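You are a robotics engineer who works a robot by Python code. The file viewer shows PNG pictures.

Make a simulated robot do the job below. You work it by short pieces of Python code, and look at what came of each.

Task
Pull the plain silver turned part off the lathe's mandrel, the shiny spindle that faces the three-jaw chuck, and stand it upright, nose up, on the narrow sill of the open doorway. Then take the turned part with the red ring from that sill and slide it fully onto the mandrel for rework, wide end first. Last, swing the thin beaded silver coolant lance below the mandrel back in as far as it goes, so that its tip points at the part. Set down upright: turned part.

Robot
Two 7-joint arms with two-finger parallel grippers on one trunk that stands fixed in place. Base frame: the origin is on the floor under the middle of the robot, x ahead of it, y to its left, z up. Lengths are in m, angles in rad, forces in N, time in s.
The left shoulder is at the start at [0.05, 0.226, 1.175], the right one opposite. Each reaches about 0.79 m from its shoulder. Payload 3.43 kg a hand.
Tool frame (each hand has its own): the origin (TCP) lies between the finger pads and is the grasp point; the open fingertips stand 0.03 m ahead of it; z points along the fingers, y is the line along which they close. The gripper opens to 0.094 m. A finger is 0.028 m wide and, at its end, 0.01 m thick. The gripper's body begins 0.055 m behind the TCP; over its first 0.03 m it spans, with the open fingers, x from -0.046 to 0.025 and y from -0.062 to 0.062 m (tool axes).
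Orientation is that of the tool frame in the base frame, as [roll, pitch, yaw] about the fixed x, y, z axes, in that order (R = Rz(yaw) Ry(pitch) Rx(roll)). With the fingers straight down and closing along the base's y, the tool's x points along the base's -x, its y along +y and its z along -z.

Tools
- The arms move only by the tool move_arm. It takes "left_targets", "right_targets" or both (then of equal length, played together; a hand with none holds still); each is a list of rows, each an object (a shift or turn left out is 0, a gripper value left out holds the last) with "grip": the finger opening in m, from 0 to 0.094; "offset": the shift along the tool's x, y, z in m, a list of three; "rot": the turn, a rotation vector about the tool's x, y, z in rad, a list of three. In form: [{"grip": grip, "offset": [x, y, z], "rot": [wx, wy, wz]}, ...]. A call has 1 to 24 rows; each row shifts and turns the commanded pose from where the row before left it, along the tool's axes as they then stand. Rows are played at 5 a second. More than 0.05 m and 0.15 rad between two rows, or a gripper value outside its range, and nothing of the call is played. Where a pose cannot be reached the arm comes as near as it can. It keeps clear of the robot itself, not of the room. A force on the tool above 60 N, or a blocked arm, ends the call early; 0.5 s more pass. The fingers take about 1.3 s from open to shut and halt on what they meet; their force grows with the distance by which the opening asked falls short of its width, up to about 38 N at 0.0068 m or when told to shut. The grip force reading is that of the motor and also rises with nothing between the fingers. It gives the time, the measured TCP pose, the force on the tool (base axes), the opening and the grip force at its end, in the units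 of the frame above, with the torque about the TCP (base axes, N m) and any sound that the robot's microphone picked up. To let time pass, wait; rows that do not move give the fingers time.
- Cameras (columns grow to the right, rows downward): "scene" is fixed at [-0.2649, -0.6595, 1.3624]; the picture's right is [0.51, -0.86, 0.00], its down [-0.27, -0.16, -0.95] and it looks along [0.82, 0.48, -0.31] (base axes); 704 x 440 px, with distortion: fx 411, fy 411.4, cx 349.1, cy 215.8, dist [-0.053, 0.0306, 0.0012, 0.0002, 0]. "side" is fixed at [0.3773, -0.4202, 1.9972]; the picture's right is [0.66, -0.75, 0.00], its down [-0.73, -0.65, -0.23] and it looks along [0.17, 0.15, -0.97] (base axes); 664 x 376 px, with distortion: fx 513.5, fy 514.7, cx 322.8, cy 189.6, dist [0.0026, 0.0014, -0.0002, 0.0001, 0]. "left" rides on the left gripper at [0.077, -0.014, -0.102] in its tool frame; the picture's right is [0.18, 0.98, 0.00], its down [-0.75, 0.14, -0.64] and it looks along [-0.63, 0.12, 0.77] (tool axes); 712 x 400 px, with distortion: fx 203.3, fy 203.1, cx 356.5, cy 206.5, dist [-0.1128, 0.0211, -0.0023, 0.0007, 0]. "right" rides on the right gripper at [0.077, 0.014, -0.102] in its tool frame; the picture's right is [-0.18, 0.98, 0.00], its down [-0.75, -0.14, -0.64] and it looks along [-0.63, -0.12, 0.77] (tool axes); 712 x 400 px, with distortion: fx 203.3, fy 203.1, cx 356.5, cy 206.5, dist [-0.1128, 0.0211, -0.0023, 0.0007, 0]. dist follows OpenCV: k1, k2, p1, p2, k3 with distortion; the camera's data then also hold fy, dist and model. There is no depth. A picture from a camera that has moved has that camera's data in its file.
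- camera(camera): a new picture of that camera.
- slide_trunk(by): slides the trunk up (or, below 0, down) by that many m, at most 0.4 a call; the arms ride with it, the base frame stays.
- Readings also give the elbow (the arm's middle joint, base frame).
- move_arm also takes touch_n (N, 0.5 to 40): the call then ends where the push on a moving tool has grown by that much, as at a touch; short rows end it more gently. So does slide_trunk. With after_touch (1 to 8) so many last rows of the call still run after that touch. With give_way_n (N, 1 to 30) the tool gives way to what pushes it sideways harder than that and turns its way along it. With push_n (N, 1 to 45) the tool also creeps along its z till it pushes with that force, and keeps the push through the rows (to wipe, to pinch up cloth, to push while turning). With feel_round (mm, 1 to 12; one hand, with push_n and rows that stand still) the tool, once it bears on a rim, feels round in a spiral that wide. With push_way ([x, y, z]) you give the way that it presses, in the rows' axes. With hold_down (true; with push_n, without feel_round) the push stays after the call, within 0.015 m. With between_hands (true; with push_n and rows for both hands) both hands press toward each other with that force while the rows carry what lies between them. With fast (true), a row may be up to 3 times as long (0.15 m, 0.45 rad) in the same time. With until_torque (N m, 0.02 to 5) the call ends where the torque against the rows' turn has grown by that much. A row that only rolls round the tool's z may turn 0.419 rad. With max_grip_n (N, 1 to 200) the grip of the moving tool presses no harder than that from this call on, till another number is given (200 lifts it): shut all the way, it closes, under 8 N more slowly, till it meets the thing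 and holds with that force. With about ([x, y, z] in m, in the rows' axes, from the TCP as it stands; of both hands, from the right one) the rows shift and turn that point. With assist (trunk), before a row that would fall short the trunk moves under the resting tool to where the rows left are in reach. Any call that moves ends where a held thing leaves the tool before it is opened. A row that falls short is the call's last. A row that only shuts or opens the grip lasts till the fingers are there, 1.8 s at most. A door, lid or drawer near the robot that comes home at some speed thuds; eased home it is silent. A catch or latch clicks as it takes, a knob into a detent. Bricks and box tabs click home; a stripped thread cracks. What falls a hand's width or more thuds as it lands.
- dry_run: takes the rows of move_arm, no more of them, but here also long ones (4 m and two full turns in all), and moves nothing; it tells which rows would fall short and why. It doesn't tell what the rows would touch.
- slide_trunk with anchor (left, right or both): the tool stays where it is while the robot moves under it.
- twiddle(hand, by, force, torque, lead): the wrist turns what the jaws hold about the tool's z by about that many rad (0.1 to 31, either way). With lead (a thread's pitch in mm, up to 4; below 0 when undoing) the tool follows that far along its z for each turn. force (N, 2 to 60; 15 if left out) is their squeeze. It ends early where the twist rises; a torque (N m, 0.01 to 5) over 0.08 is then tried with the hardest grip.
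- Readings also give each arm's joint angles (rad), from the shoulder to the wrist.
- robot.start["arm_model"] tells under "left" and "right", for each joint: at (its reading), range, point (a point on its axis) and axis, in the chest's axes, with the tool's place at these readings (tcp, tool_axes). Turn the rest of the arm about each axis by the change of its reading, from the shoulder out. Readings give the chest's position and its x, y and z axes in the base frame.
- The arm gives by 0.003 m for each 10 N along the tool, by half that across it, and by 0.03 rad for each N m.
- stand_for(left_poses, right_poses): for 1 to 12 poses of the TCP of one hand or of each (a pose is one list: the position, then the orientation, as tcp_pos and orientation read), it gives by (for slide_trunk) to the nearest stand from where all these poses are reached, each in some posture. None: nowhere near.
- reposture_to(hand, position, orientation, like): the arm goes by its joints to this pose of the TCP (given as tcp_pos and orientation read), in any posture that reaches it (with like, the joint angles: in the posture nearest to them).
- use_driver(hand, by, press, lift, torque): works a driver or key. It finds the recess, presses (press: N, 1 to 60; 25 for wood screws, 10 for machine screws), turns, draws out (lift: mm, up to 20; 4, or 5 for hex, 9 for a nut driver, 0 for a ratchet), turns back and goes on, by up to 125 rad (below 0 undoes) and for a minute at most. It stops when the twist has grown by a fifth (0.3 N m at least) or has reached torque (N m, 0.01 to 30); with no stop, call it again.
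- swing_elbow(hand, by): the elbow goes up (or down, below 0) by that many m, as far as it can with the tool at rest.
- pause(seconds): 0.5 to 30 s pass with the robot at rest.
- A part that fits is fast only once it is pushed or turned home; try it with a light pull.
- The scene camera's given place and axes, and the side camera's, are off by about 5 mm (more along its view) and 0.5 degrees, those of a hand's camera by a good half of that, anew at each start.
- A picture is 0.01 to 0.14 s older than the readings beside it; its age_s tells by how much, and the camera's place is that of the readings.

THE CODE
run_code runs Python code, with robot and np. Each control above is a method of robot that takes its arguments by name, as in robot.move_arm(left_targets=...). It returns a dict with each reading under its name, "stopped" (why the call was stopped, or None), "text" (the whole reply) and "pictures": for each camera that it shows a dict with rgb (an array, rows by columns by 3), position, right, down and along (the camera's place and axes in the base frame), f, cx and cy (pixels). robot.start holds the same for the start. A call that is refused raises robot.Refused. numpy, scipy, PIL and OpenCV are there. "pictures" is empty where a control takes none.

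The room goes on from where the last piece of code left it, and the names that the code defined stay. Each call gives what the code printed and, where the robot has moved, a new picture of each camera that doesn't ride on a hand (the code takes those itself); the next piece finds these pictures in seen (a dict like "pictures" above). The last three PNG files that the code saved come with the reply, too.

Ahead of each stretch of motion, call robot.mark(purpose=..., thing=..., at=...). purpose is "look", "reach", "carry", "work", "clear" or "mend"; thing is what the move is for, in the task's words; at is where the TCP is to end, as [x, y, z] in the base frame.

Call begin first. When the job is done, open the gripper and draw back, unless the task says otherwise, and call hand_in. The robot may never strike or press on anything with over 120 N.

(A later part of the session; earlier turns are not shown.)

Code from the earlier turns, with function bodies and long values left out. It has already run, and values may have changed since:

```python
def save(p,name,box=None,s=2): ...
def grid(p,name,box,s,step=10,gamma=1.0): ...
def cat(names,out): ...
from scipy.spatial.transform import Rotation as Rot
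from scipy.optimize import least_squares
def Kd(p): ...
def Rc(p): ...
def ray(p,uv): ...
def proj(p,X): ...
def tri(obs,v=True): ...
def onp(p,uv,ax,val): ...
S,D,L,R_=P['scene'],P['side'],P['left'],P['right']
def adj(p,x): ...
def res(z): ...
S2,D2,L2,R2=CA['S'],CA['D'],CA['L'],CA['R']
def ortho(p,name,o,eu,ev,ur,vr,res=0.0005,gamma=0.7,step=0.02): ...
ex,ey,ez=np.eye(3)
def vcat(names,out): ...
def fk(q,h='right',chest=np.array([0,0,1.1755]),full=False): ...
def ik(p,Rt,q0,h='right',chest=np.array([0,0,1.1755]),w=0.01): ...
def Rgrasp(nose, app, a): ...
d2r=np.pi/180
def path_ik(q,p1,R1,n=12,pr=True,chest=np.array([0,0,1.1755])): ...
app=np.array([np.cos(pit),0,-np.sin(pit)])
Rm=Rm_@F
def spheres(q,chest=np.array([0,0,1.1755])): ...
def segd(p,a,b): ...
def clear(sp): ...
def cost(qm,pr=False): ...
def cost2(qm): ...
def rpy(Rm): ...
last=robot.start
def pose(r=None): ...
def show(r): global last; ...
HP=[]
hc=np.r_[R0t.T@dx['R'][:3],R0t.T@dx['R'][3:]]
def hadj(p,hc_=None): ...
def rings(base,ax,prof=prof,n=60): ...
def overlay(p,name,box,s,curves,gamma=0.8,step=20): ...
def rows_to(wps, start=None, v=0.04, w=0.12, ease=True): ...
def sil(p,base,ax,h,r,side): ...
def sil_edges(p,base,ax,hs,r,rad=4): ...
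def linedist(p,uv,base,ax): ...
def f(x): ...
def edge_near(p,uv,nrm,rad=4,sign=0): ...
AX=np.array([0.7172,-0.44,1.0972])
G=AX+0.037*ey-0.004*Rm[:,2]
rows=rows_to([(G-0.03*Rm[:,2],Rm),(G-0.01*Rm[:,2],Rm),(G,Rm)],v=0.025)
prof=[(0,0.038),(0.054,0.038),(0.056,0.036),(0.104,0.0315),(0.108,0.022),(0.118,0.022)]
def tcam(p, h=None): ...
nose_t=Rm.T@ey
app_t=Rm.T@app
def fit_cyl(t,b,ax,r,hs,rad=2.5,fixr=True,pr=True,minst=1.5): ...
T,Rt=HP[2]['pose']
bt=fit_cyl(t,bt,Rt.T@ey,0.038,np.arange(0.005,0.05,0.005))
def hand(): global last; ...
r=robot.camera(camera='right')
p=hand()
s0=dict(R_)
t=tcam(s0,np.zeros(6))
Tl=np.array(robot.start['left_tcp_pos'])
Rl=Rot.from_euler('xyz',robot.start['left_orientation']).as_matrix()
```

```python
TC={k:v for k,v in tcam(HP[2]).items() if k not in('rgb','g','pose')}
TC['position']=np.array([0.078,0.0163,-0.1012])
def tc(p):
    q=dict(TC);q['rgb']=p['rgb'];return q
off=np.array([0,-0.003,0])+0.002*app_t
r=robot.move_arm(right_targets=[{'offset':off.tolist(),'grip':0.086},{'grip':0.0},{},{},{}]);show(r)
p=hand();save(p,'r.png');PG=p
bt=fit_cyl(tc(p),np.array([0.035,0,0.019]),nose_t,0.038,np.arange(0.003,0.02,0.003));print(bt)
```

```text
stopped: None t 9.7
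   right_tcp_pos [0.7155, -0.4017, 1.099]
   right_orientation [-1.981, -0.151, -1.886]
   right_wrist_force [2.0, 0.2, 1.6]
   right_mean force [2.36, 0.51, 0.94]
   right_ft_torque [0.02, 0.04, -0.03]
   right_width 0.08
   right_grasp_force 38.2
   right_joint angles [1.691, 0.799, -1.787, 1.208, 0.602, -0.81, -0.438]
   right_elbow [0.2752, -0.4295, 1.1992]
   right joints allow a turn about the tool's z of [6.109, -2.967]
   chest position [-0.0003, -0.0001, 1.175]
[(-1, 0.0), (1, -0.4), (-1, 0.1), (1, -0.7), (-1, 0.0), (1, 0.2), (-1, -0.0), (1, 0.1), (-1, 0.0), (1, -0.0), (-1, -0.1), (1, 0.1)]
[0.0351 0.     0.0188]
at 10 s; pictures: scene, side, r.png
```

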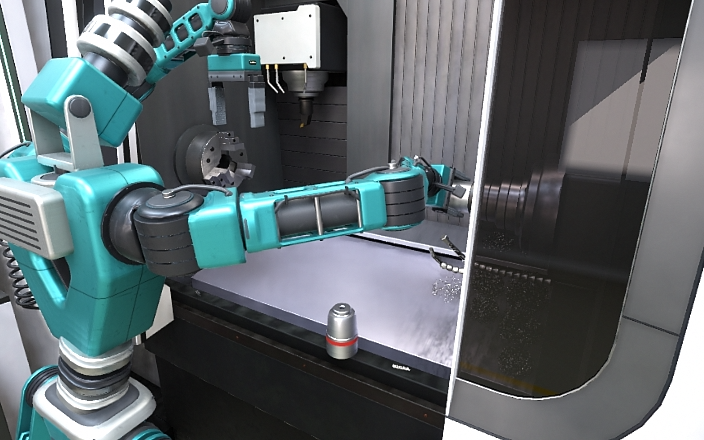

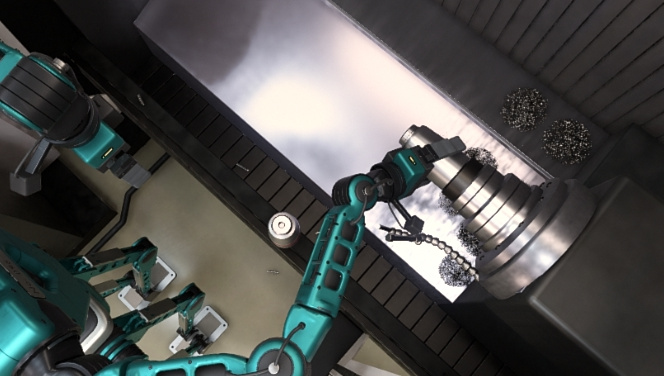

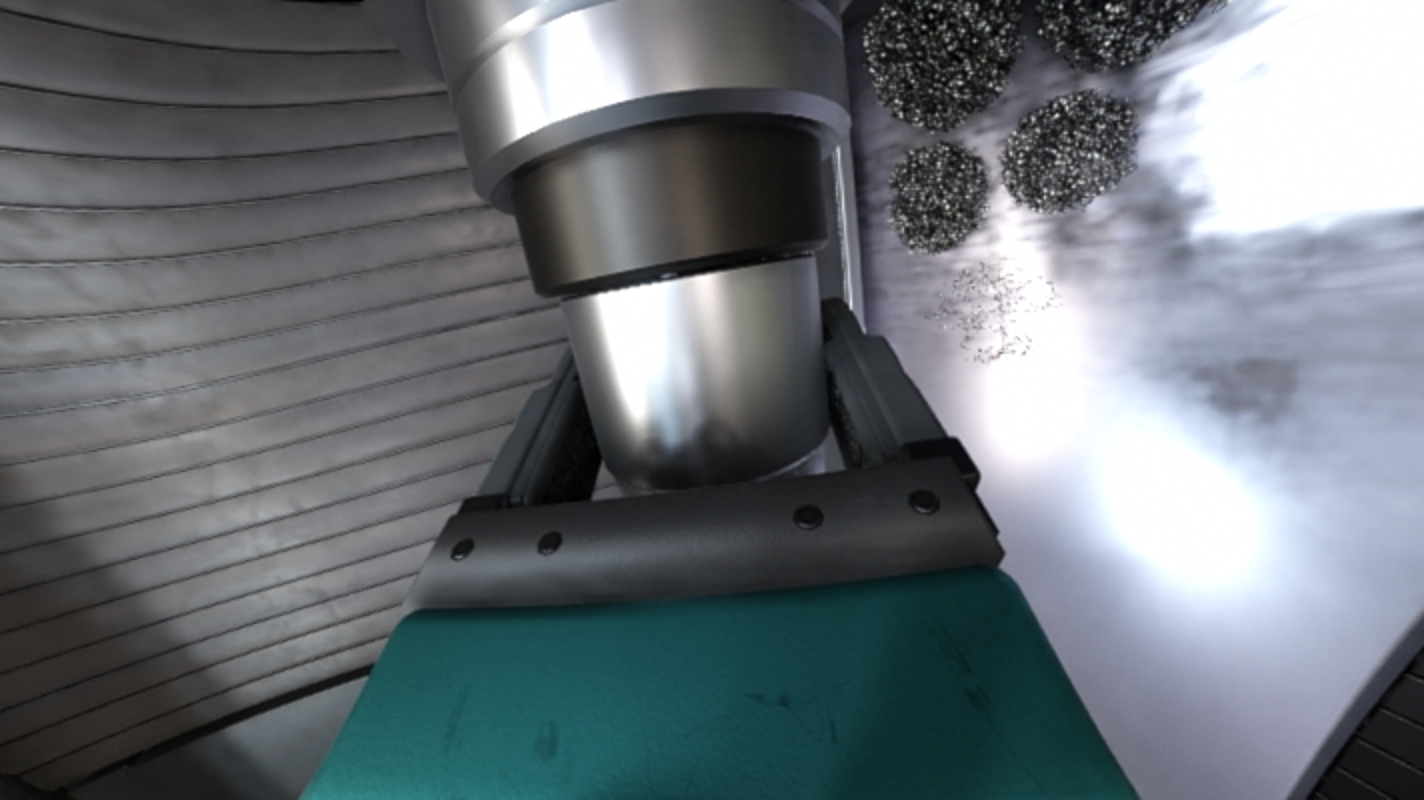

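```python
cmd=[np.array([0.7149,-0.4007,1.0988]),Rot.from_euler('xyz',[-1.9815,-0.150,-1.888]).as_matrix()]
GM=(cmd[0].copy(),cmd[1].copy())
LOG=[]
def play(rows,**kw):
    r=robot.move_arm(right_targets=rows,**kw)
    for row in rows:
        cmd[0]=cmd[0]+cmd[1]@np.array(row.get('offset',[0,0,0]));cmd[1]=cmd[1]@Rot.from_rotvec(row.get('rot',[0,0,0])).as_matrix()
    show(r);T,Rt=pose()
    e=(T-cmd[0],Rot.from_matrix(Rt@cmd[1].T).as_rotvec());LOG.append((cmd[0].copy(),e))
    print('   meas-cmd',e)
    for l in r['text'].split('\n'):
        if not l.startswith(('left','right','chest','clock','trunk')): print('   |',l)
    return r
def go(wps,tail=0,v=0.04,w=0.12,**kw): return play(rows_to(wps,start=(cmd[0].copy(),cmd[1].copy()),v=v,w=w)+[{}]*tail,**kw)
def steps(d,ss,tail=0,**kw): return play([{'offset':(cmd[1].T@np.array(d)*s).tolist()} for s in ss]+[{}]*tail,**kw)
robot.mark(purpose='work',thing='plain silver turned part',at=(GM[0]+0.11*ey).tolist())
r=steps(ey,[0.002,0.004,0.007,0.01,0.012,0.012,0.008])
p=hand();save(p,'r.png')
```

```text
stopped: None t 11.6
   right_tcp_pos [0.7171, -0.3463, 1.0973]
   right_orientation [-1.979, -0.166, -1.885]
   right_wrist_force [1.4, -2.9, 0.4]
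   right_ft_torque [-0.4, 0.05, 0.06]
   right_width 0.0795
   right_grasp_force 36.8
   right_joint angles [1.677, 0.716, -1.766, 1.251, 0.552, -0.929, -0.374]
   right_elbow [0.2921, -0.4093, 1.1995]
   right joints allow a turn about the tool's z of [5.061, -2.967]
   chest position [0.0017, 0.0005, 1.1746]
   meas-cmd (array([ 0.0022, -0.0006, -0.0015]), array([-0.016 ,  0.0026,  0.0034]))
at 12 s; pictures: scene, side, r.png
```

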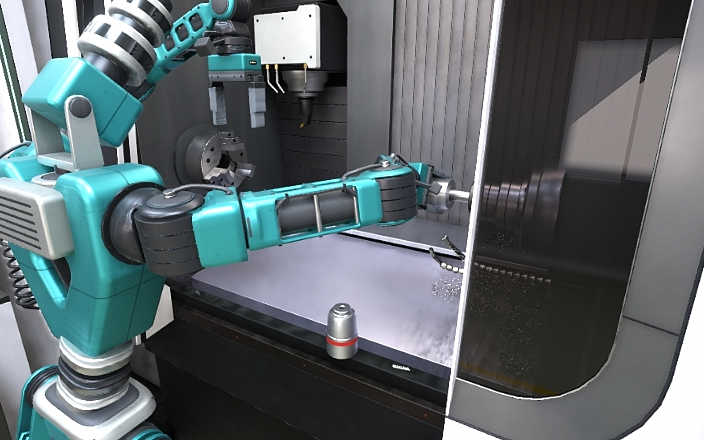

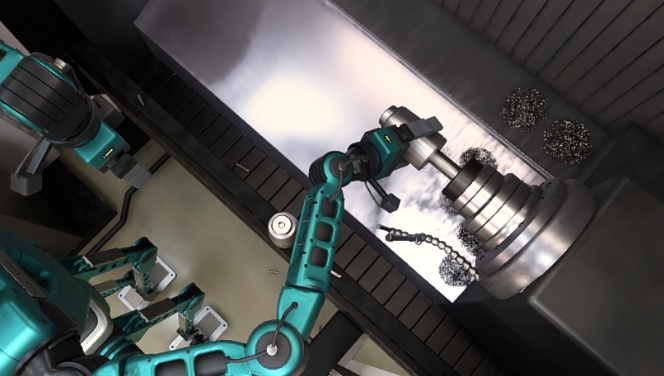

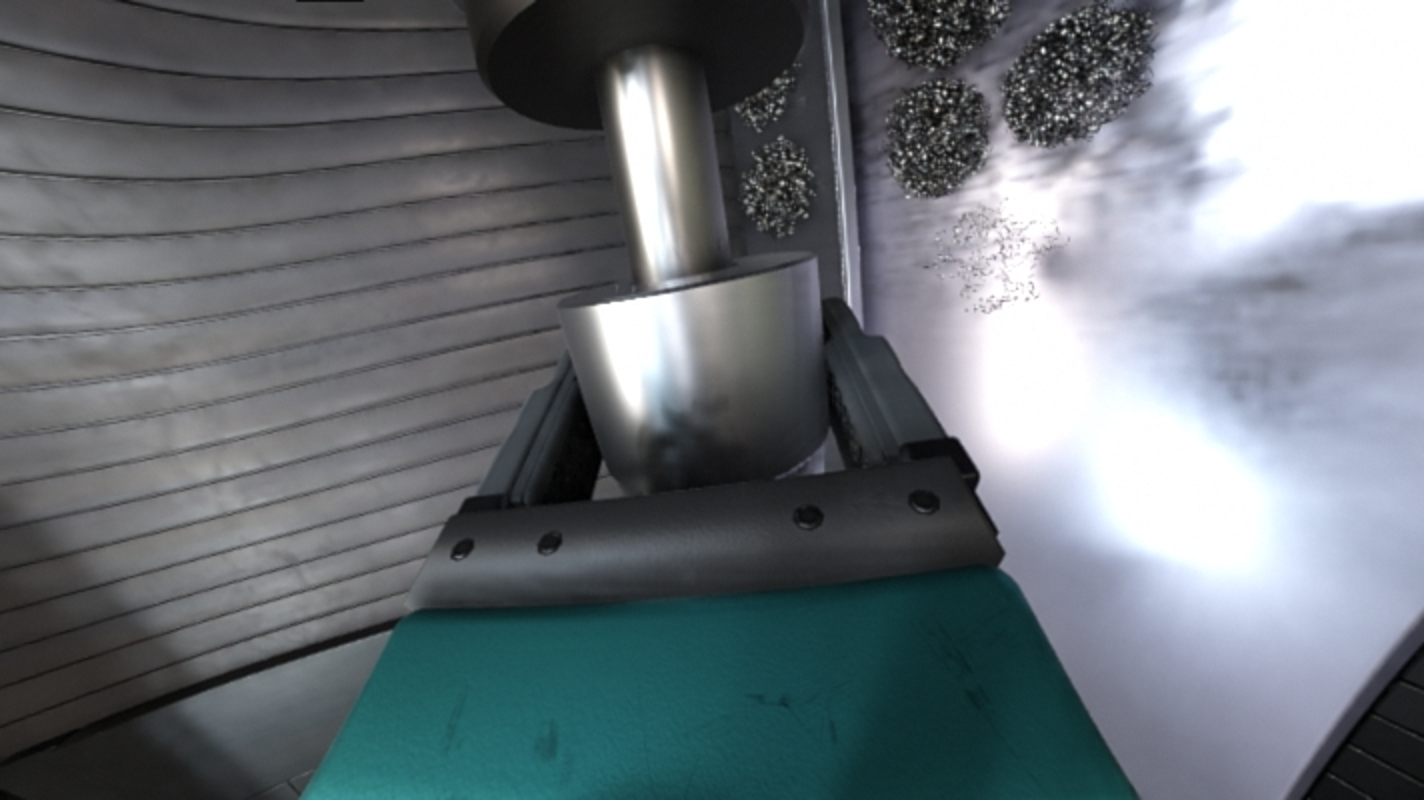

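```python
r=steps(ey,[0.006,0.012,0.015,0.014,0.008],tail=2)
p=hand();save(p,'r.png')
overlay(tc(p),'a.png',(250,0,450,260),4,rings(bt,nose_t,prof))
```

```text
stopped: None t 13.4
   right_tcp_pos [0.7196, -0.2888, 1.0954]
   right_orientation [-1.982, -0.159, -1.887]
   right_wrist_force [-0.1, 0.4, -5.1]
   right_mean force [0.28, -0.2, -5.22]
   right_ft_torque [-0.12, 0.09, 0.03]
   right_width 0.0792
   right_grasp_force 35.8
   right_joint angles [1.682, 0.604, -1.777, 1.26, 0.543, -1.028, -0.295]
   right_elbow [0.3087, -0.3809, 1.2012]
   right joints allow a turn about the tool's z of [4.712, -3.142]
   chest position [0.0006, -0.0017, 1.176]
   meas-cmd (array([ 0.0047,  0.0019, -0.0034]), array([-0.0084,  0.0033,  0.0009]))
at 13 s; pictures: scene, side, r.png, a.png
```

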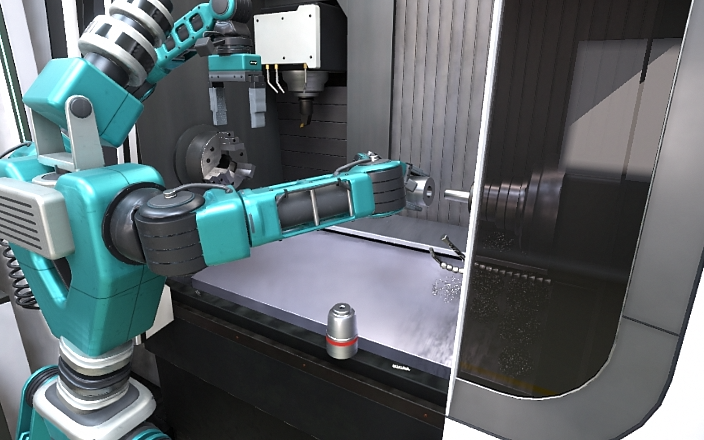

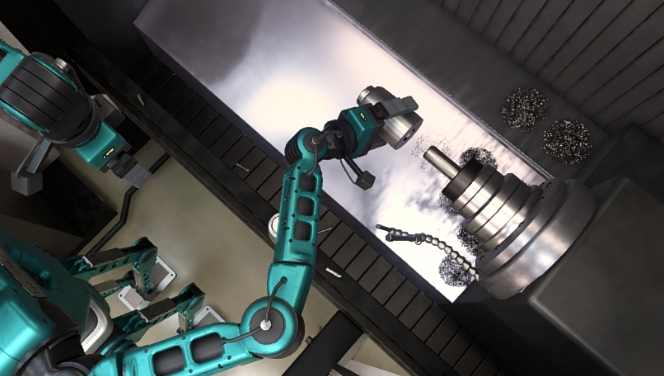

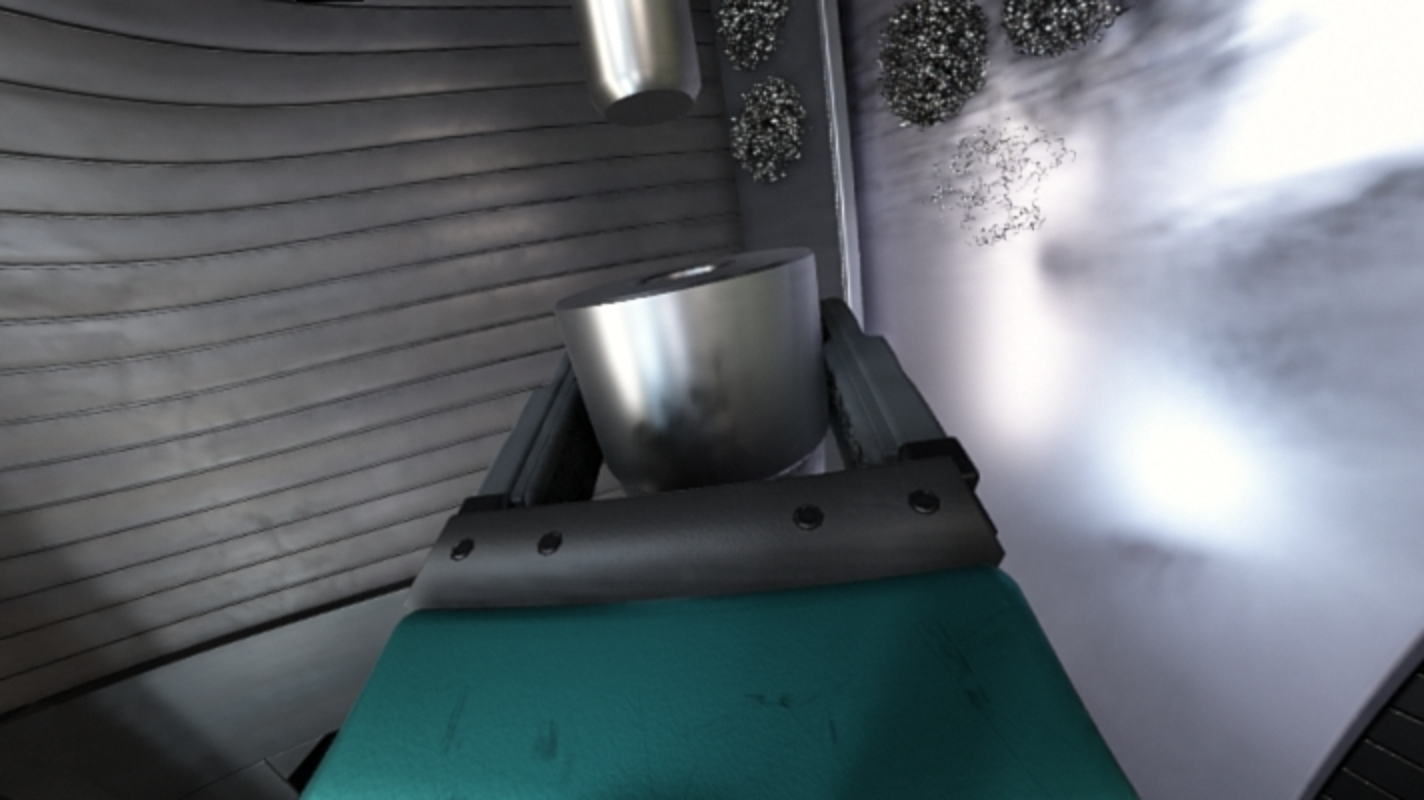

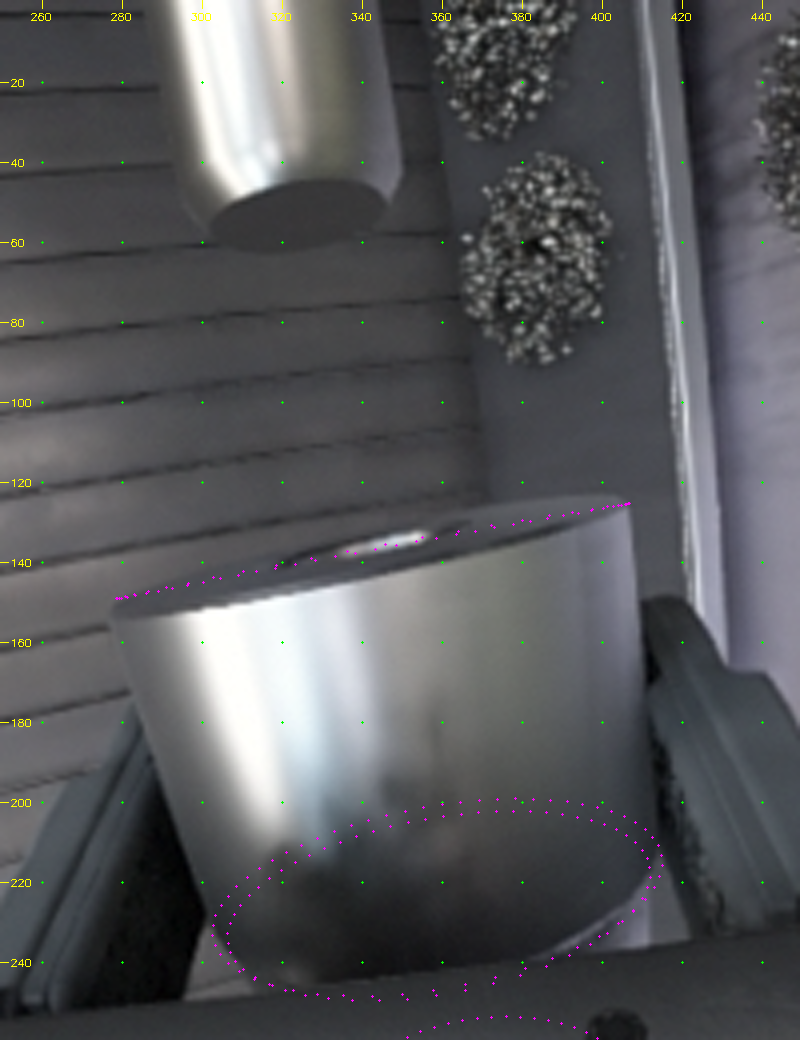

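```python
print([ (h['position'],h['pose'][0]) for h in HP[-3:]])
print(fk(np.array(last['right_joint angles']))[0], fk(np.array([1.691, 0.799, -1.787, 1.208, 0.602, -0.81, -0.438]))[0],fk(np.array([1.677, 0.716, -1.766, 1.251, 0.552, -0.929, -0.374]))[0])
def fixed():
    a=dict(S2);a.pop('g',None);a['rgb']=robot.camera(camera='scene')['pictures']['scene']['rgb']
    b=dict(D2);b.pop('g',None);b['rgb']=robot.camera(camera='side')['pictures']['side']['rgb'];return a,b
Sa,Da=fixed();BARE=(Sa,Da)
ortho(Da,'b.png',[0,0,1.097],ey,ex,(-0.18,-0.52),(0.79,0.62),res=0.00025,gamma=0.8,step=0.01)
ortho(Sa,'c.png',[0.718,0,0],ey,ez,(-0.18,-0.52),(1.16,1.03),res=0.00025,gamma=0.8,step=0.01)
grid(HP[-1],'t1.png',(265,0,425,260),4,gamma=0.6);grid(HP[-2],'t2.png',(225,0,425,260),4,gamma=0.6);cat(['t1.png','t2.png'],'a.png')
```

```text
[(array([ 0.5996, -0.4383,  1.1364]), array([ 0.7155, -0.4017,  1.099 ])), (array([ 0.601 , -0.3843,  1.1358]), array([ 0.7171, -0.3463,  1.0973])), (array([ 0.6033, -0.3266,  1.1332]), array([ 0.7196, -0.2888,  1.0954]))]
[ 0.7183 -0.289   1.0963] [ 0.715  -0.4006  1.0992] [ 0.7167 -0.3477  1.0976]
at 13 s; pictures: t1.png, t2.png, a.png
```

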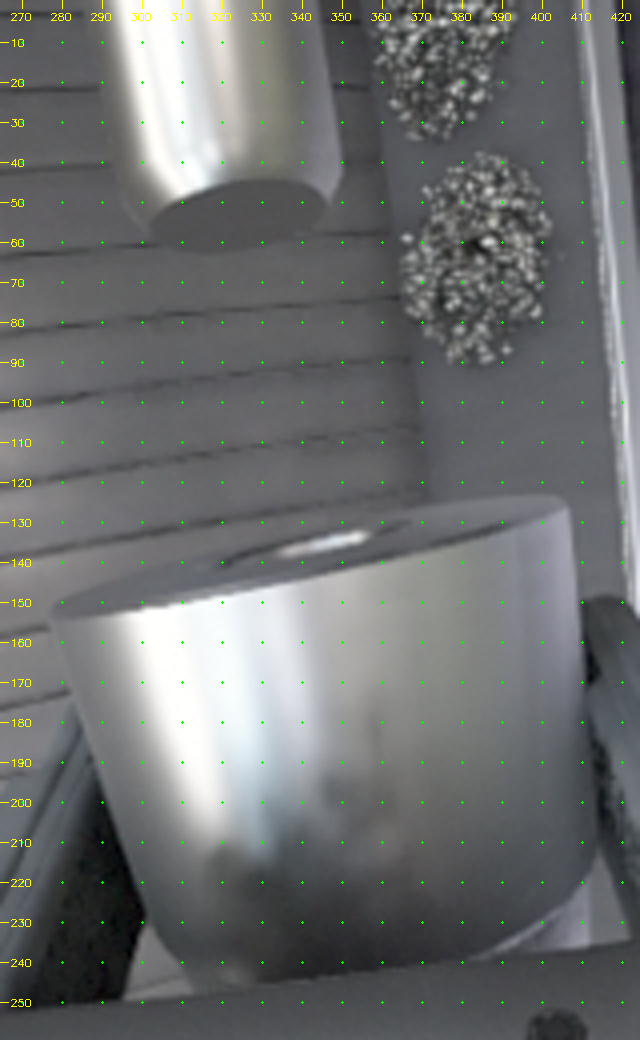

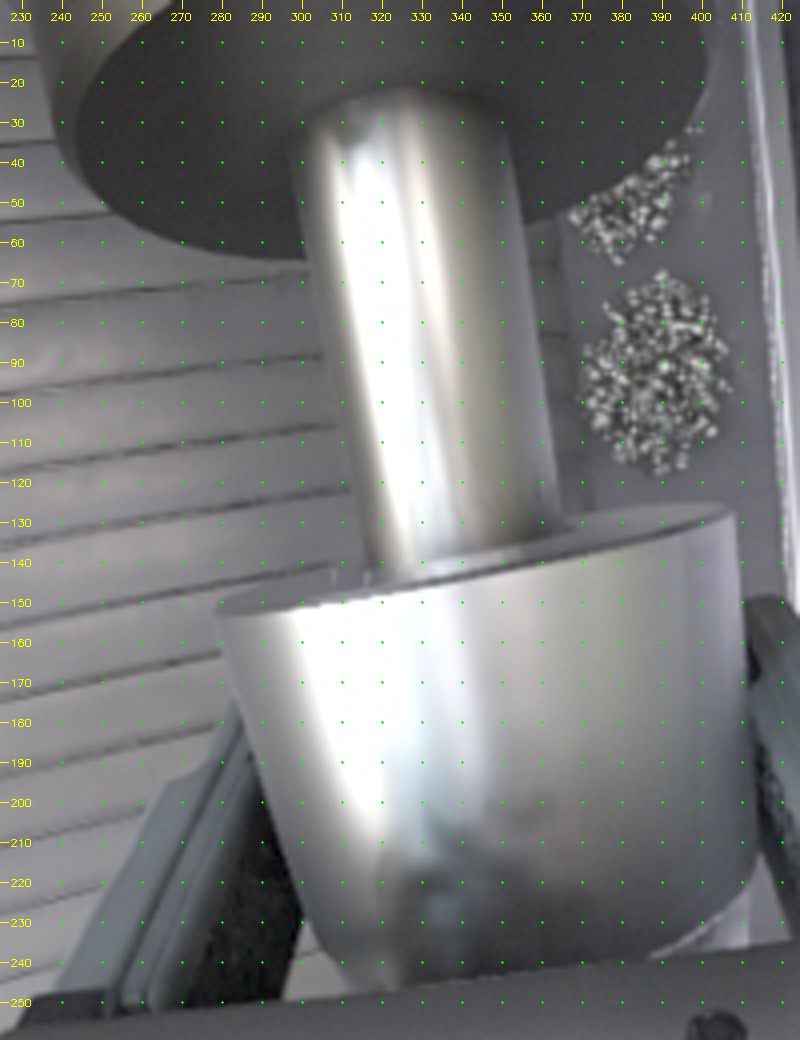

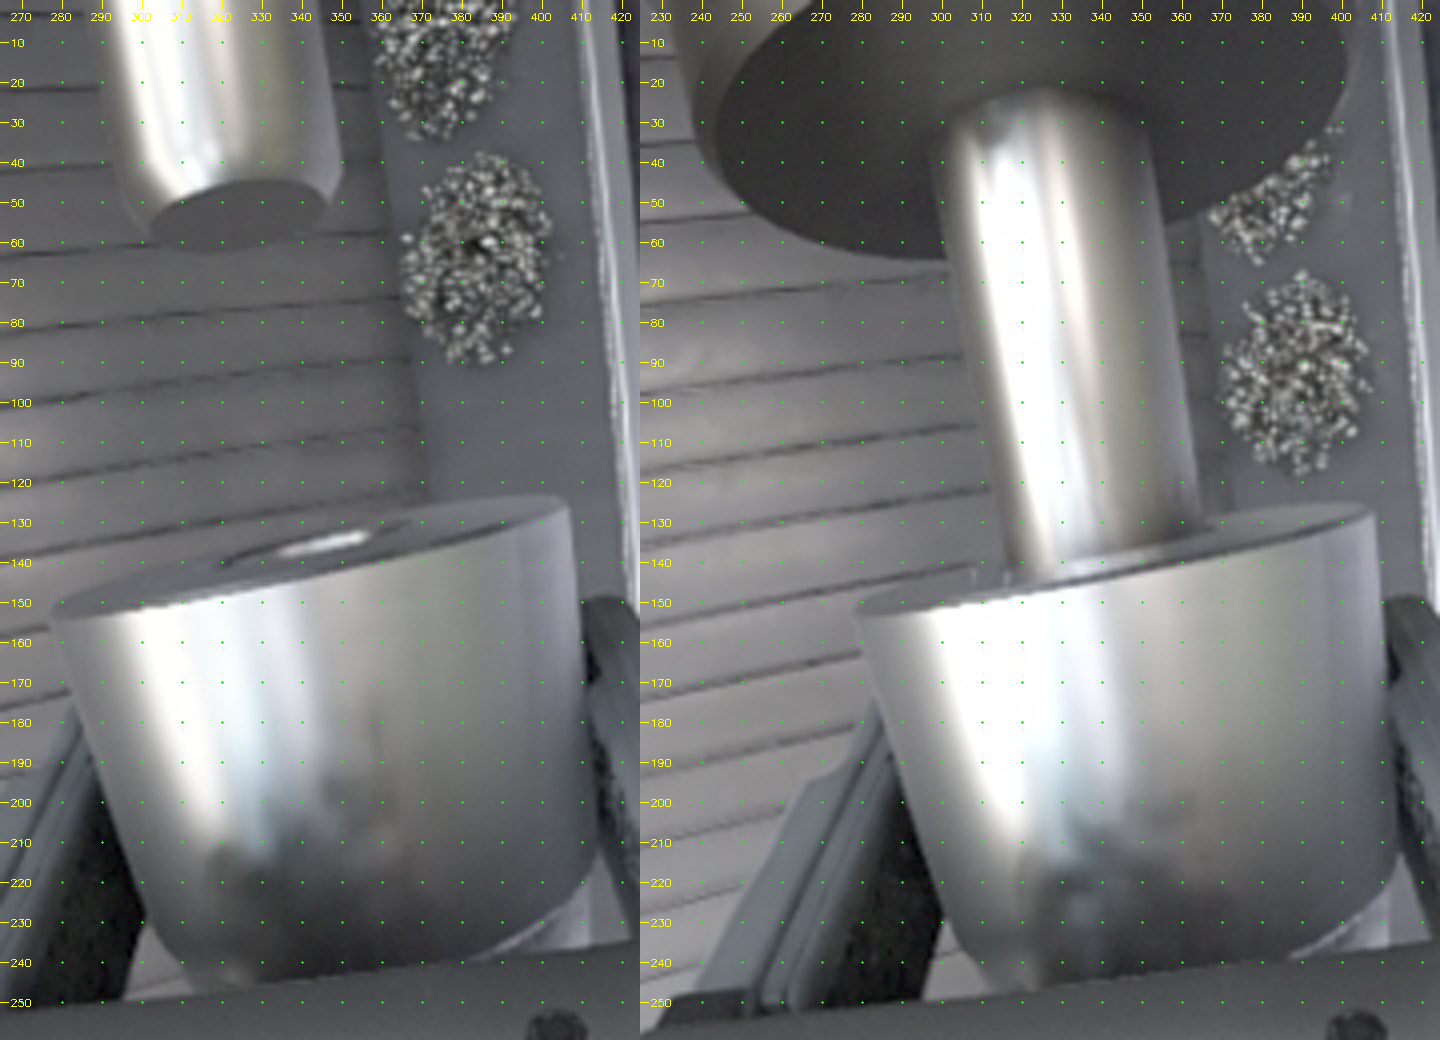

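View /workdir/runs/start0/b.png

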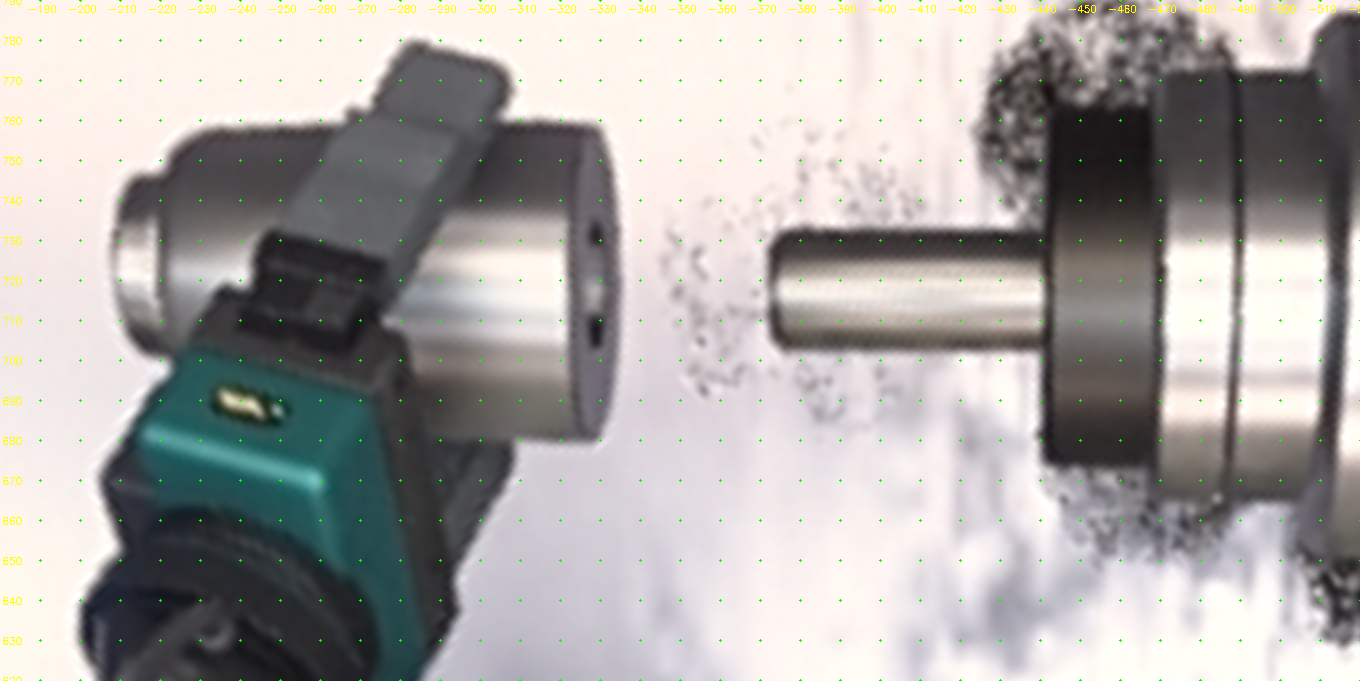

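View /workdir/runs/start0/c.png

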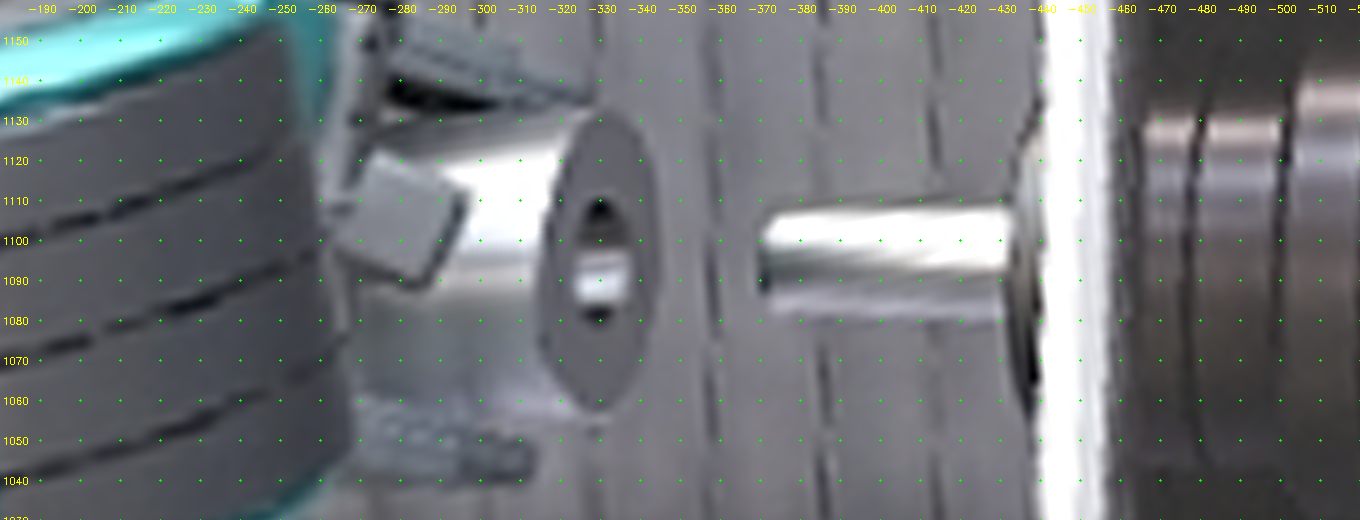

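```python
def axis_t(a,b): 
    v=np.array([-np.cos(a),b,-np.sin(a)]);return v/np.linalg.norm(v)
def circ_edges(t,c,ax,r,angs,rad):
    v=t['position']-c;v-=(v@ax)*ax;v/=np.linalg.norm(v);w=np.cross(ax,v);out=[]
    for a in angs:
        A,B=proj(t,[c+r*(np.cos(a+d)*v+np.sin(a+d)*w) for d in(0,0.01)]);tg=(B-A)/np.linalg.norm(B-A)
        uv,st=edge_near(t,A,np.array([-tg[1],tg[0]]),rad);out.append((uv,a,st))
    return out
def circ_res(t,c,ax,r,uv,a):
    v=t['position']-c;v-=(v@ax)*ax;v/=np.linalg.norm(v);w=np.cross(ax,v)
    A,B=proj(t,[c+r*(np.cos(a+d)*v+np.sin(a+d)*w) for d in(0,0.01)]);tg=(B-A)/np.linalg.norm(B-A)
    return (uv-A)@np.array([-tg[1],tg[0]])
def fit_part(p,x0,far=True,name='a.png',rads=(3,1.5,1.0)):
    t=tc(p);x=np.array(x0,float)
    for rad in rads:
        c,ax=x[:3],axis_t(x[3],x[4])
        es=[e for e in sil_edges(t,c,ax,np.arange(0.003,0.05,0.004),0.038,rad) if e[3]>2]
        angs=list(np.linspace(-1.0,1.0,11))+(list(np.pi+np.linspace(-1.3,1.3,11)) if far else [])
        ec=[e for e in circ_edges(t,c,ax,0.038,angs,rad) if e[2]>1.5]
        def f(x):
            c,ax=x[:3],axis_t(x[3],x[4])
            return np.array([(linedist(t,e[0],c,ax)-0.038)*1600 for e in es]+[circ_res(t,c,ax,0.038,e[0],e[1]) for e in ec])
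        s=least_squares(f,x,loss='soft_l1',f_scale=0.3,x_scale=[.001,.001,.001,.01,.01]);x=s.x
    print('base',x[:3],'lean deg',x[3]/d2r,'side',x[4]/d2r,'n',len(es),len(ec),'rms',np.sqrt(np.mean(s.fun**2)))
    if name: overlay(t,name,(250,60,450,260),5,rings(x[:3],axis_t(x[3],x[4]),[(0,0.038),(0,0.0155),(0.054,0.038)]),gamma=0.6)
    return x
xs=fit_part(HP[-1],[0.035,0,0.0175,16*d2r,0.01])
xg=fit_part(PG,[0.035,0,0.0188,20*d2r,0.0],far=False,name=None)
def tool_for(base,nose,app,x):
    # tool pose that puts the held part's base centre at base, nose along nose, approach near app
    at=axis_t(x[3],x[4]);zt=np.array([0,0,1.])-at[2]*at;zt/=np.linalg.norm(zt)
    app=np.array(app,float);nose=np.array(nose,float)
    Rt=np.array([nose,app,np.cross(nose,app)]).T@np.array([at,zt,np.cross(at,zt)])
    return np.array(base)-Rt@x[:3],Rt
yaw=10*d2r;apps=np.array([np.cos(yaw),np.sin(yaw),0])
SP=np.array([0.4575,-0.085,0.747])
Tp,Rp=tool_for(SP,ez,apps,xs);print(Tp,rpy(Rp))
qn=np.array(last['right_joint angles']);q=path_ik(qn,Tp+0.04*ez,Rp,8)
```

```text
base [ 0.0367 -0.0008  0.0156] lean deg 14.484255481183757 side 0.6746733828308658 n 23 20 rms 0.2157068606372356
base [0.034  0.     0.0186] lean deg 20.496901784657666 side -0.35171039485656463 n 23 11 rms 0.17997402963439701
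[ 0.4516 -0.0857  0.7864] [ 3.0945  1.3177 -3.0156]
turn 1.6415537857157794
[ 1.61  0.68 -1.73  1.46  0.48 -1.08 -0.04] e0.000 elb [ 0.3  -0.4   1.18] wr [ 0.52 -0.21  1.14]
[ 1.51  0.73 -1.68  1.62  0.39 -1.11  0.21] e0.000 elb [ 0.29 -0.41  1.16] wr [ 0.49 -0.2   1.11]
[ 1.39  0.77 -1.64  1.75  0.27 -1.12  0.47] e0.000 elb [ 0.28 -0.42  1.13] wr [ 0.45 -0.19  1.08]
[ 1.26  0.78 -1.61  1.86  0.12 -1.13  0.73] e0.000 elb [ 0.27 -0.43  1.1 ] wr [ 0.41 -0.18  1.04]
[ 1.11  0.78 -1.59  1.92 -0.06 -1.13  0.99] e0.000 elb [ 0.26 -0.42  1.07] wr [ 0.38 -0.16  1.01]
[ 0.95  0.75 -1.57  1.95 -0.28 -1.14  1.24] e0.000 elb [ 0.24 -0.42  1.04] wr [ 0.34 -0.15  0.96]
[ 0.79  0.7  -1.58  1.93 -0.51 -1.14  1.51] e0.000 elb [ 0.22 -0.41  1.  ] wr [ 0.31 -0.14  0.92]
[ 0.65  0.63 -1.59  1.86 -0.75 -1.16  1.78] e0.000 elb [ 0.21 -0.39  0.97] wr [ 0.27 -0.12  0.87]
at 13 s; pictures: a.png
```

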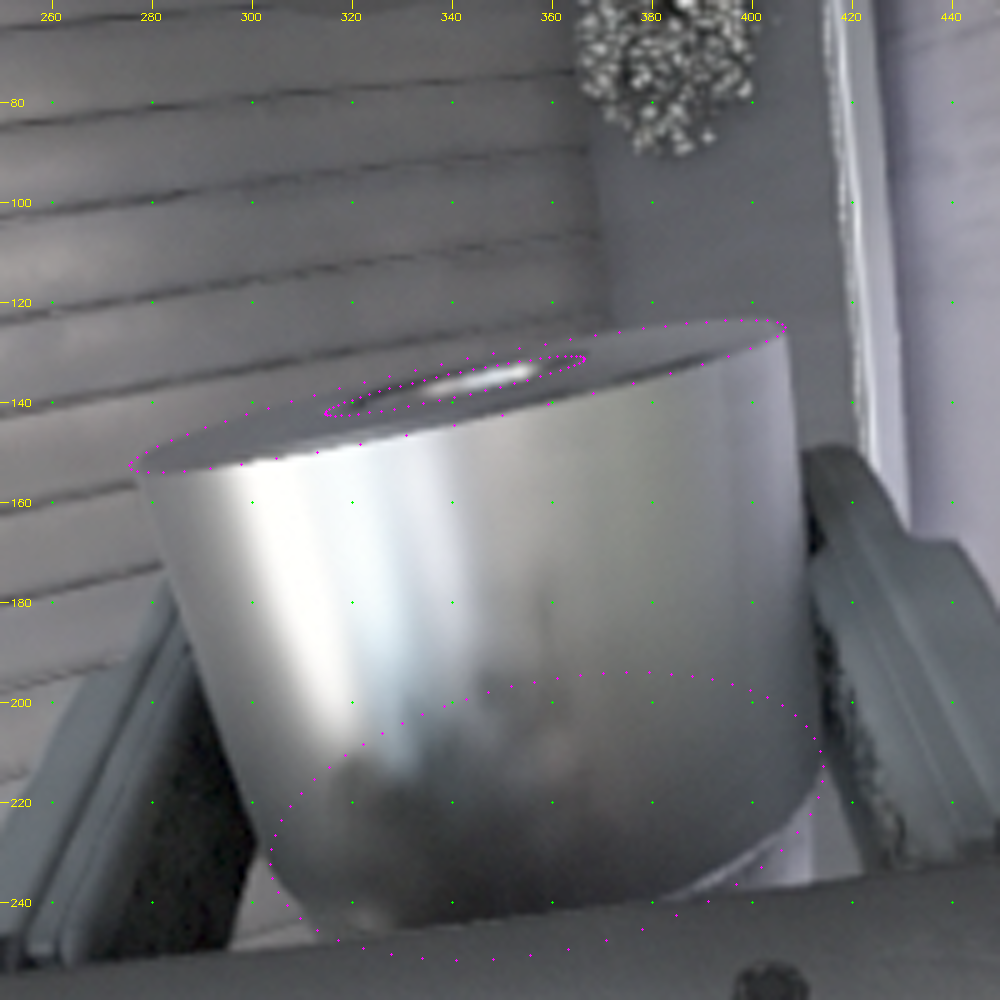

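```python
from math import comb
def curve(ctrl,R1,n,rs=(0,1),grip=None,start=None):
    p0,R0=start or (cmd[0].copy(),cmd[1].copy());P_=[p0]+[np.array(c,float) for c in ctrl];k=len(P_)-1
    us=np.linspace(0,1,400);B=sum(comb(k,i)*np.outer(us**i*(1-us)**(k-i),P_[i]) for i in range(k+1))
    sl=np.r_[0,np.cumsum(np.linalg.norm(np.diff(B,axis=0),axis=1))];sl/=sl[-1]
    wv=np.minimum(1,np.minimum((np.arange(n)+0.7)/2.7,(n-np.arange(n)-0.3)/2.7));ss=np.cumsum(wv)/wv.sum()
    rv=Rot.from_matrix(R0.T@R1).as_rotvec();rows=[];p,Rr=p0,R0;W=[]
    for s in ss:
        p1=np.array([np.interp(s,sl,B[:,j]) for j in range(3)]);u=np.clip((s-rs[0])/(rs[1]-rs[0]),0,1)
        Rn=R0@Rot.from_rotvec(rv*u).as_matrix()
        row={'offset':(Rr.T@(p1-p)).tolist(),'rot':Rot.from_matrix(Rr.T@Rn).as_rotvec().tolist()}
        if grip is not None: row['grip']=grip
        rows.append(row);p,Rr=p1,Rn;W.append((p,Rr))
    print('max step',max(np.linalg.norm(r['offset']) for r in rows),max(np.linalg.norm(r['rot']) for r in rows))
    return rows,W
# rebase my record of the commanded pose on the readings
cmd[0]=np.array([0.7188,-0.2892,1.0958]);cmd[1]=pose()[1]
SP=np.array([0.4575,-0.075,0.747]);xs2=xs.copy();xs2[3]=15*d2r;xs2[4]=0
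Tp,Rp=tool_for(SP,ez,apps,xs2)
rows,W=curve([[0.62,-0.12,1.06],[0.46,-0.075,0.95],Tp+0.02*ez],Rp,17,rs=(0,0.88))
for w in W: print(w[0])
d=robot.dry_run(right_targets=rows)['text'];print(d)
if d.startswith('every'):
    robot.mark(purpose='carry',thing='plain silver turned part',at=Tp.tolist())
    r=play(rows);p=hand();save(p,'r.png');xs=fit_part(p,xs)
```

```text
max step 0.032944852712253676 0.12532388218975127
[ 0.7145 -0.282   1.0942]
[ 0.7036 -0.2649  1.0899]
[ 0.6851 -0.2389  1.0817]
[ 0.6652 -0.2145  1.0719]
[ 0.6442 -0.1919  1.0602]
[ 0.6224 -0.1712  1.0468]
[ 0.6001 -0.1525  1.0315]
[ 0.5775 -0.1357  1.0143]
[ 0.5552 -0.121   0.9951]
[ 0.5334 -0.1083  0.9738]
[ 0.5128 -0.0977  0.9504]
[ 0.494  -0.0892  0.9248]
[ 0.4776 -0.0827  0.897 ]
[ 0.4645 -0.0783  0.8671]
[ 0.4556 -0.0758  0.8355]
[ 0.4525 -0.0753  0.815 ]
[ 0.4519 -0.0752  0.8065]
every row is in reach
stopped: None t 17.3
   right_tcp_pos [0.4521, -0.0718, 0.8056]
   right_orientation [3.125, 1.307, -2.985]
   right_wrist_force [-0.9, -0.5, -5.3]
   right_ft_torque [-0.01, 0.03, 0.01]
   right_width 0.0792
   right_grasp_force 36.1
   right_joint angles [0.696, 0.56, -1.686, 1.778, -0.738, -1.194, 1.843]
   right_elbow [0.2199, -0.3695, 0.9659]
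   right joints allow a turn about the tool's z of [1.92, -5.411]
   chest position [0.0001, -0.0014, 1.1764]
   meas-cmd (array([ 0.0002,  0.0034, -0.0009]), array([ 0.0039,  0.0027, -0.0019]))
base [ 0.0374 -0.0008  0.0149] lean deg 13.64024920788258 side 0.7964161368078374 n 24 22 rms 0.23264841861826485
at 17 s; pictures: scene, side, r.png, a.png
```

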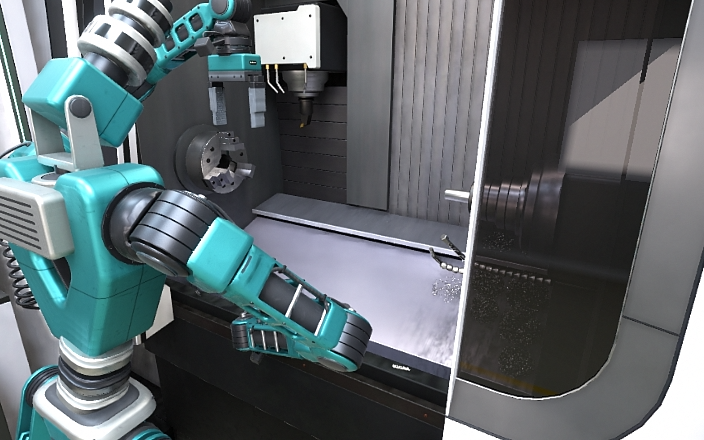

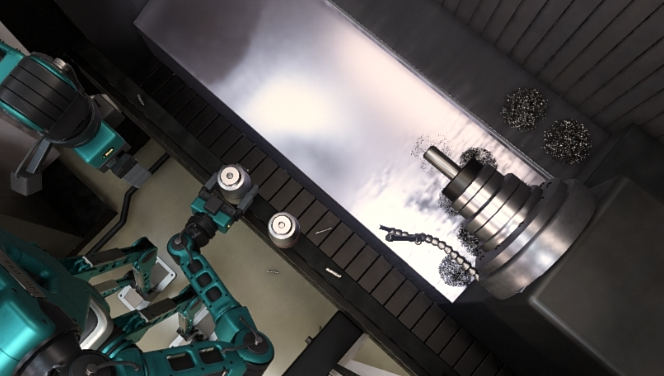

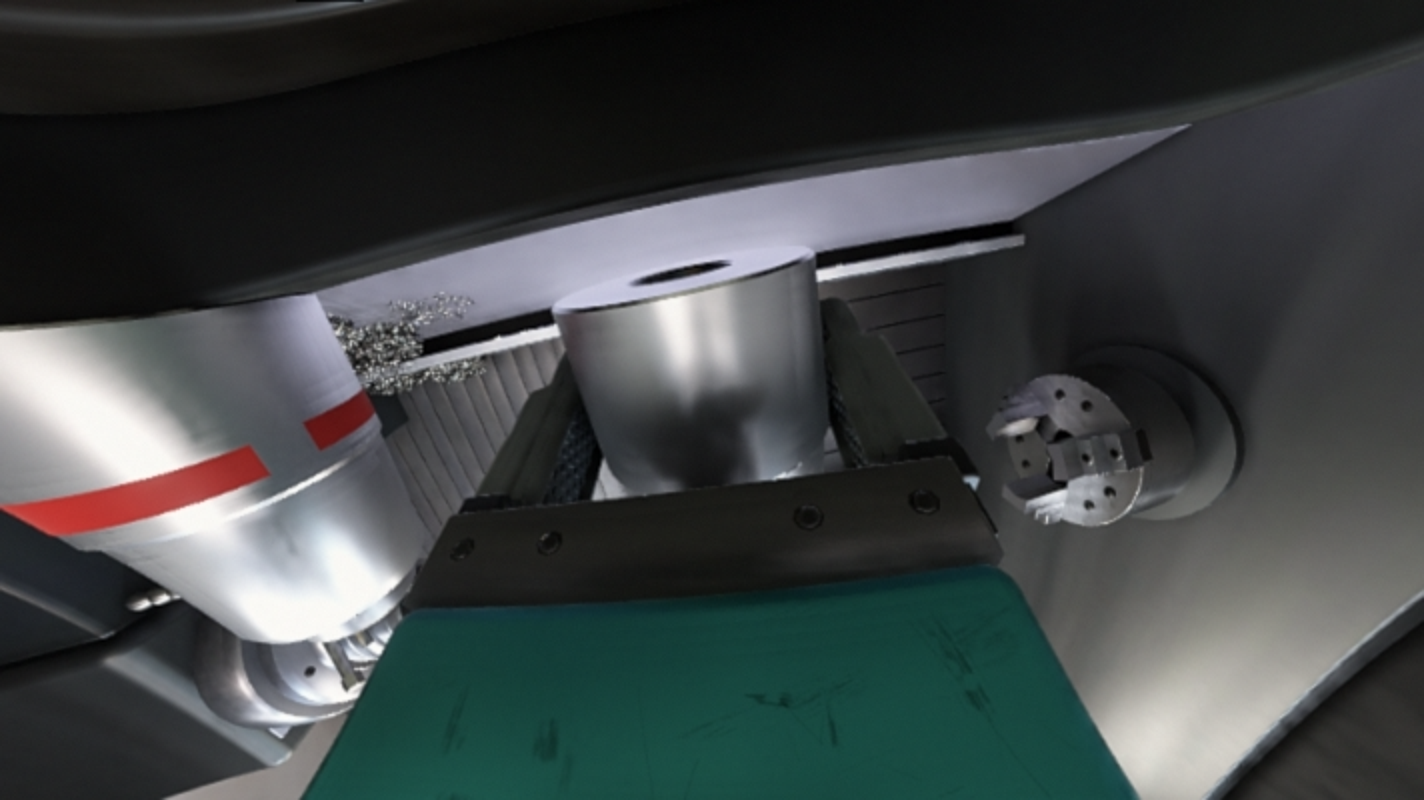

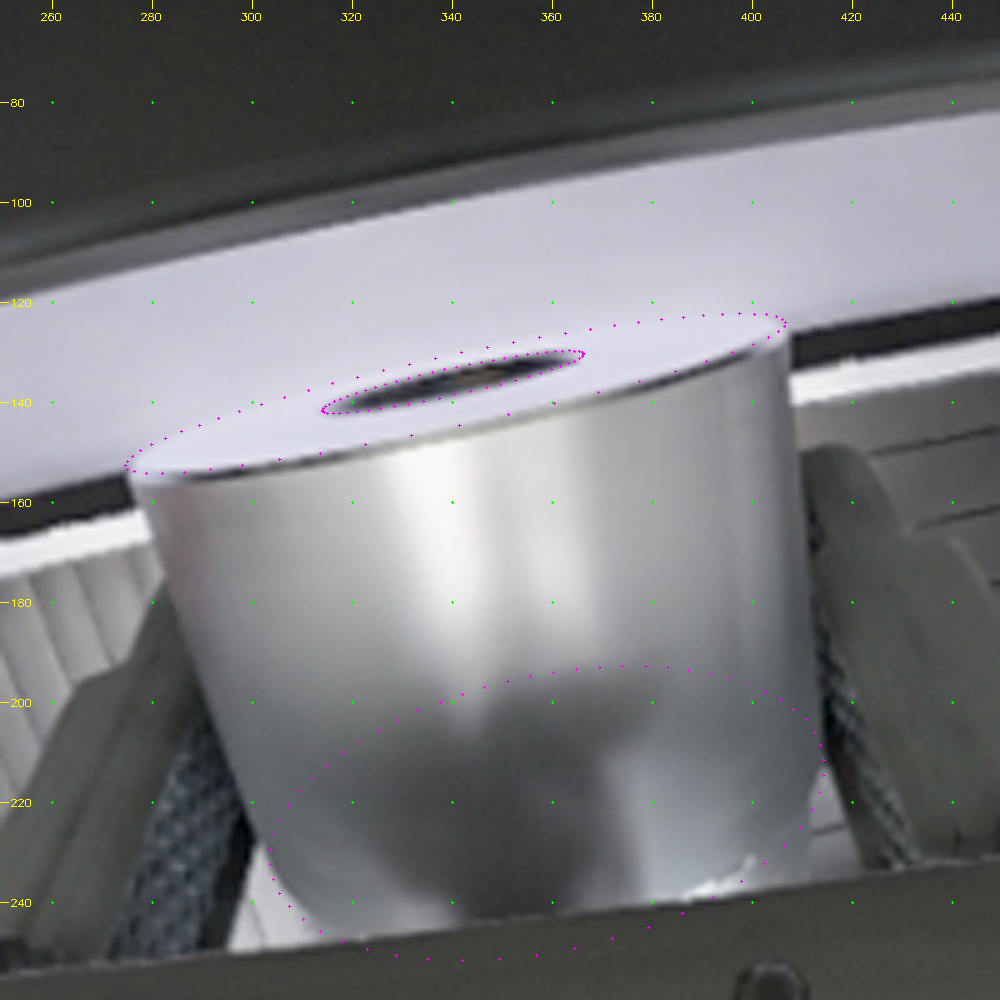

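```python
def wcam(p,ps=None):
    T,Rt=ps or p['pose'];q=tc(p);q['position']=T+Rt@TC['position']
    for k in('right','down','along'): q[k]=Rt@TC[k]
    return q
T,Rt=pose();b=T+Rt@xs[:3];ax=Rt@axis_t(xs[3],xs[4]);print('base',b,'axis',ax,'top',b+0.118*ax)
w=wcam(HP[-1])
for uv in [(255,118.5),(340,98.5),(440,83.5)]:
    e,_=edge_near(w,np.array(uv,float),np.array([0,1.]),3);print(e,onp(w,e,0,0.478))
Sa,Da=fixed()
overlay(Da,'a.png',(200,150,310,260),9,rings(b,ax,[(0,0.038),(0.118,0.022)])+rings([0.4555,-0.2288,0.746],ez,[(0,0.038),(0.118,0.022)]),step=10)
overlay(w,'b.png',(0,100,300,360),4,rings([0.4555,-0.2288,0.746],ez,prof),gamma=0.6)
```

```text
base [ 0.4568 -0.0716  0.7656] axis [0.0237 0.0138 0.9996] top [ 0.4596 -0.07    0.8835]
[255.   118.95] [ 0.478  -0.1229  0.7452]
[340.    99.85] [ 0.478  -0.0663  0.745 ]
[440.    83.25] [0.478  0.003  0.7451]
at 17 s; pictures: a.png, b.png
```

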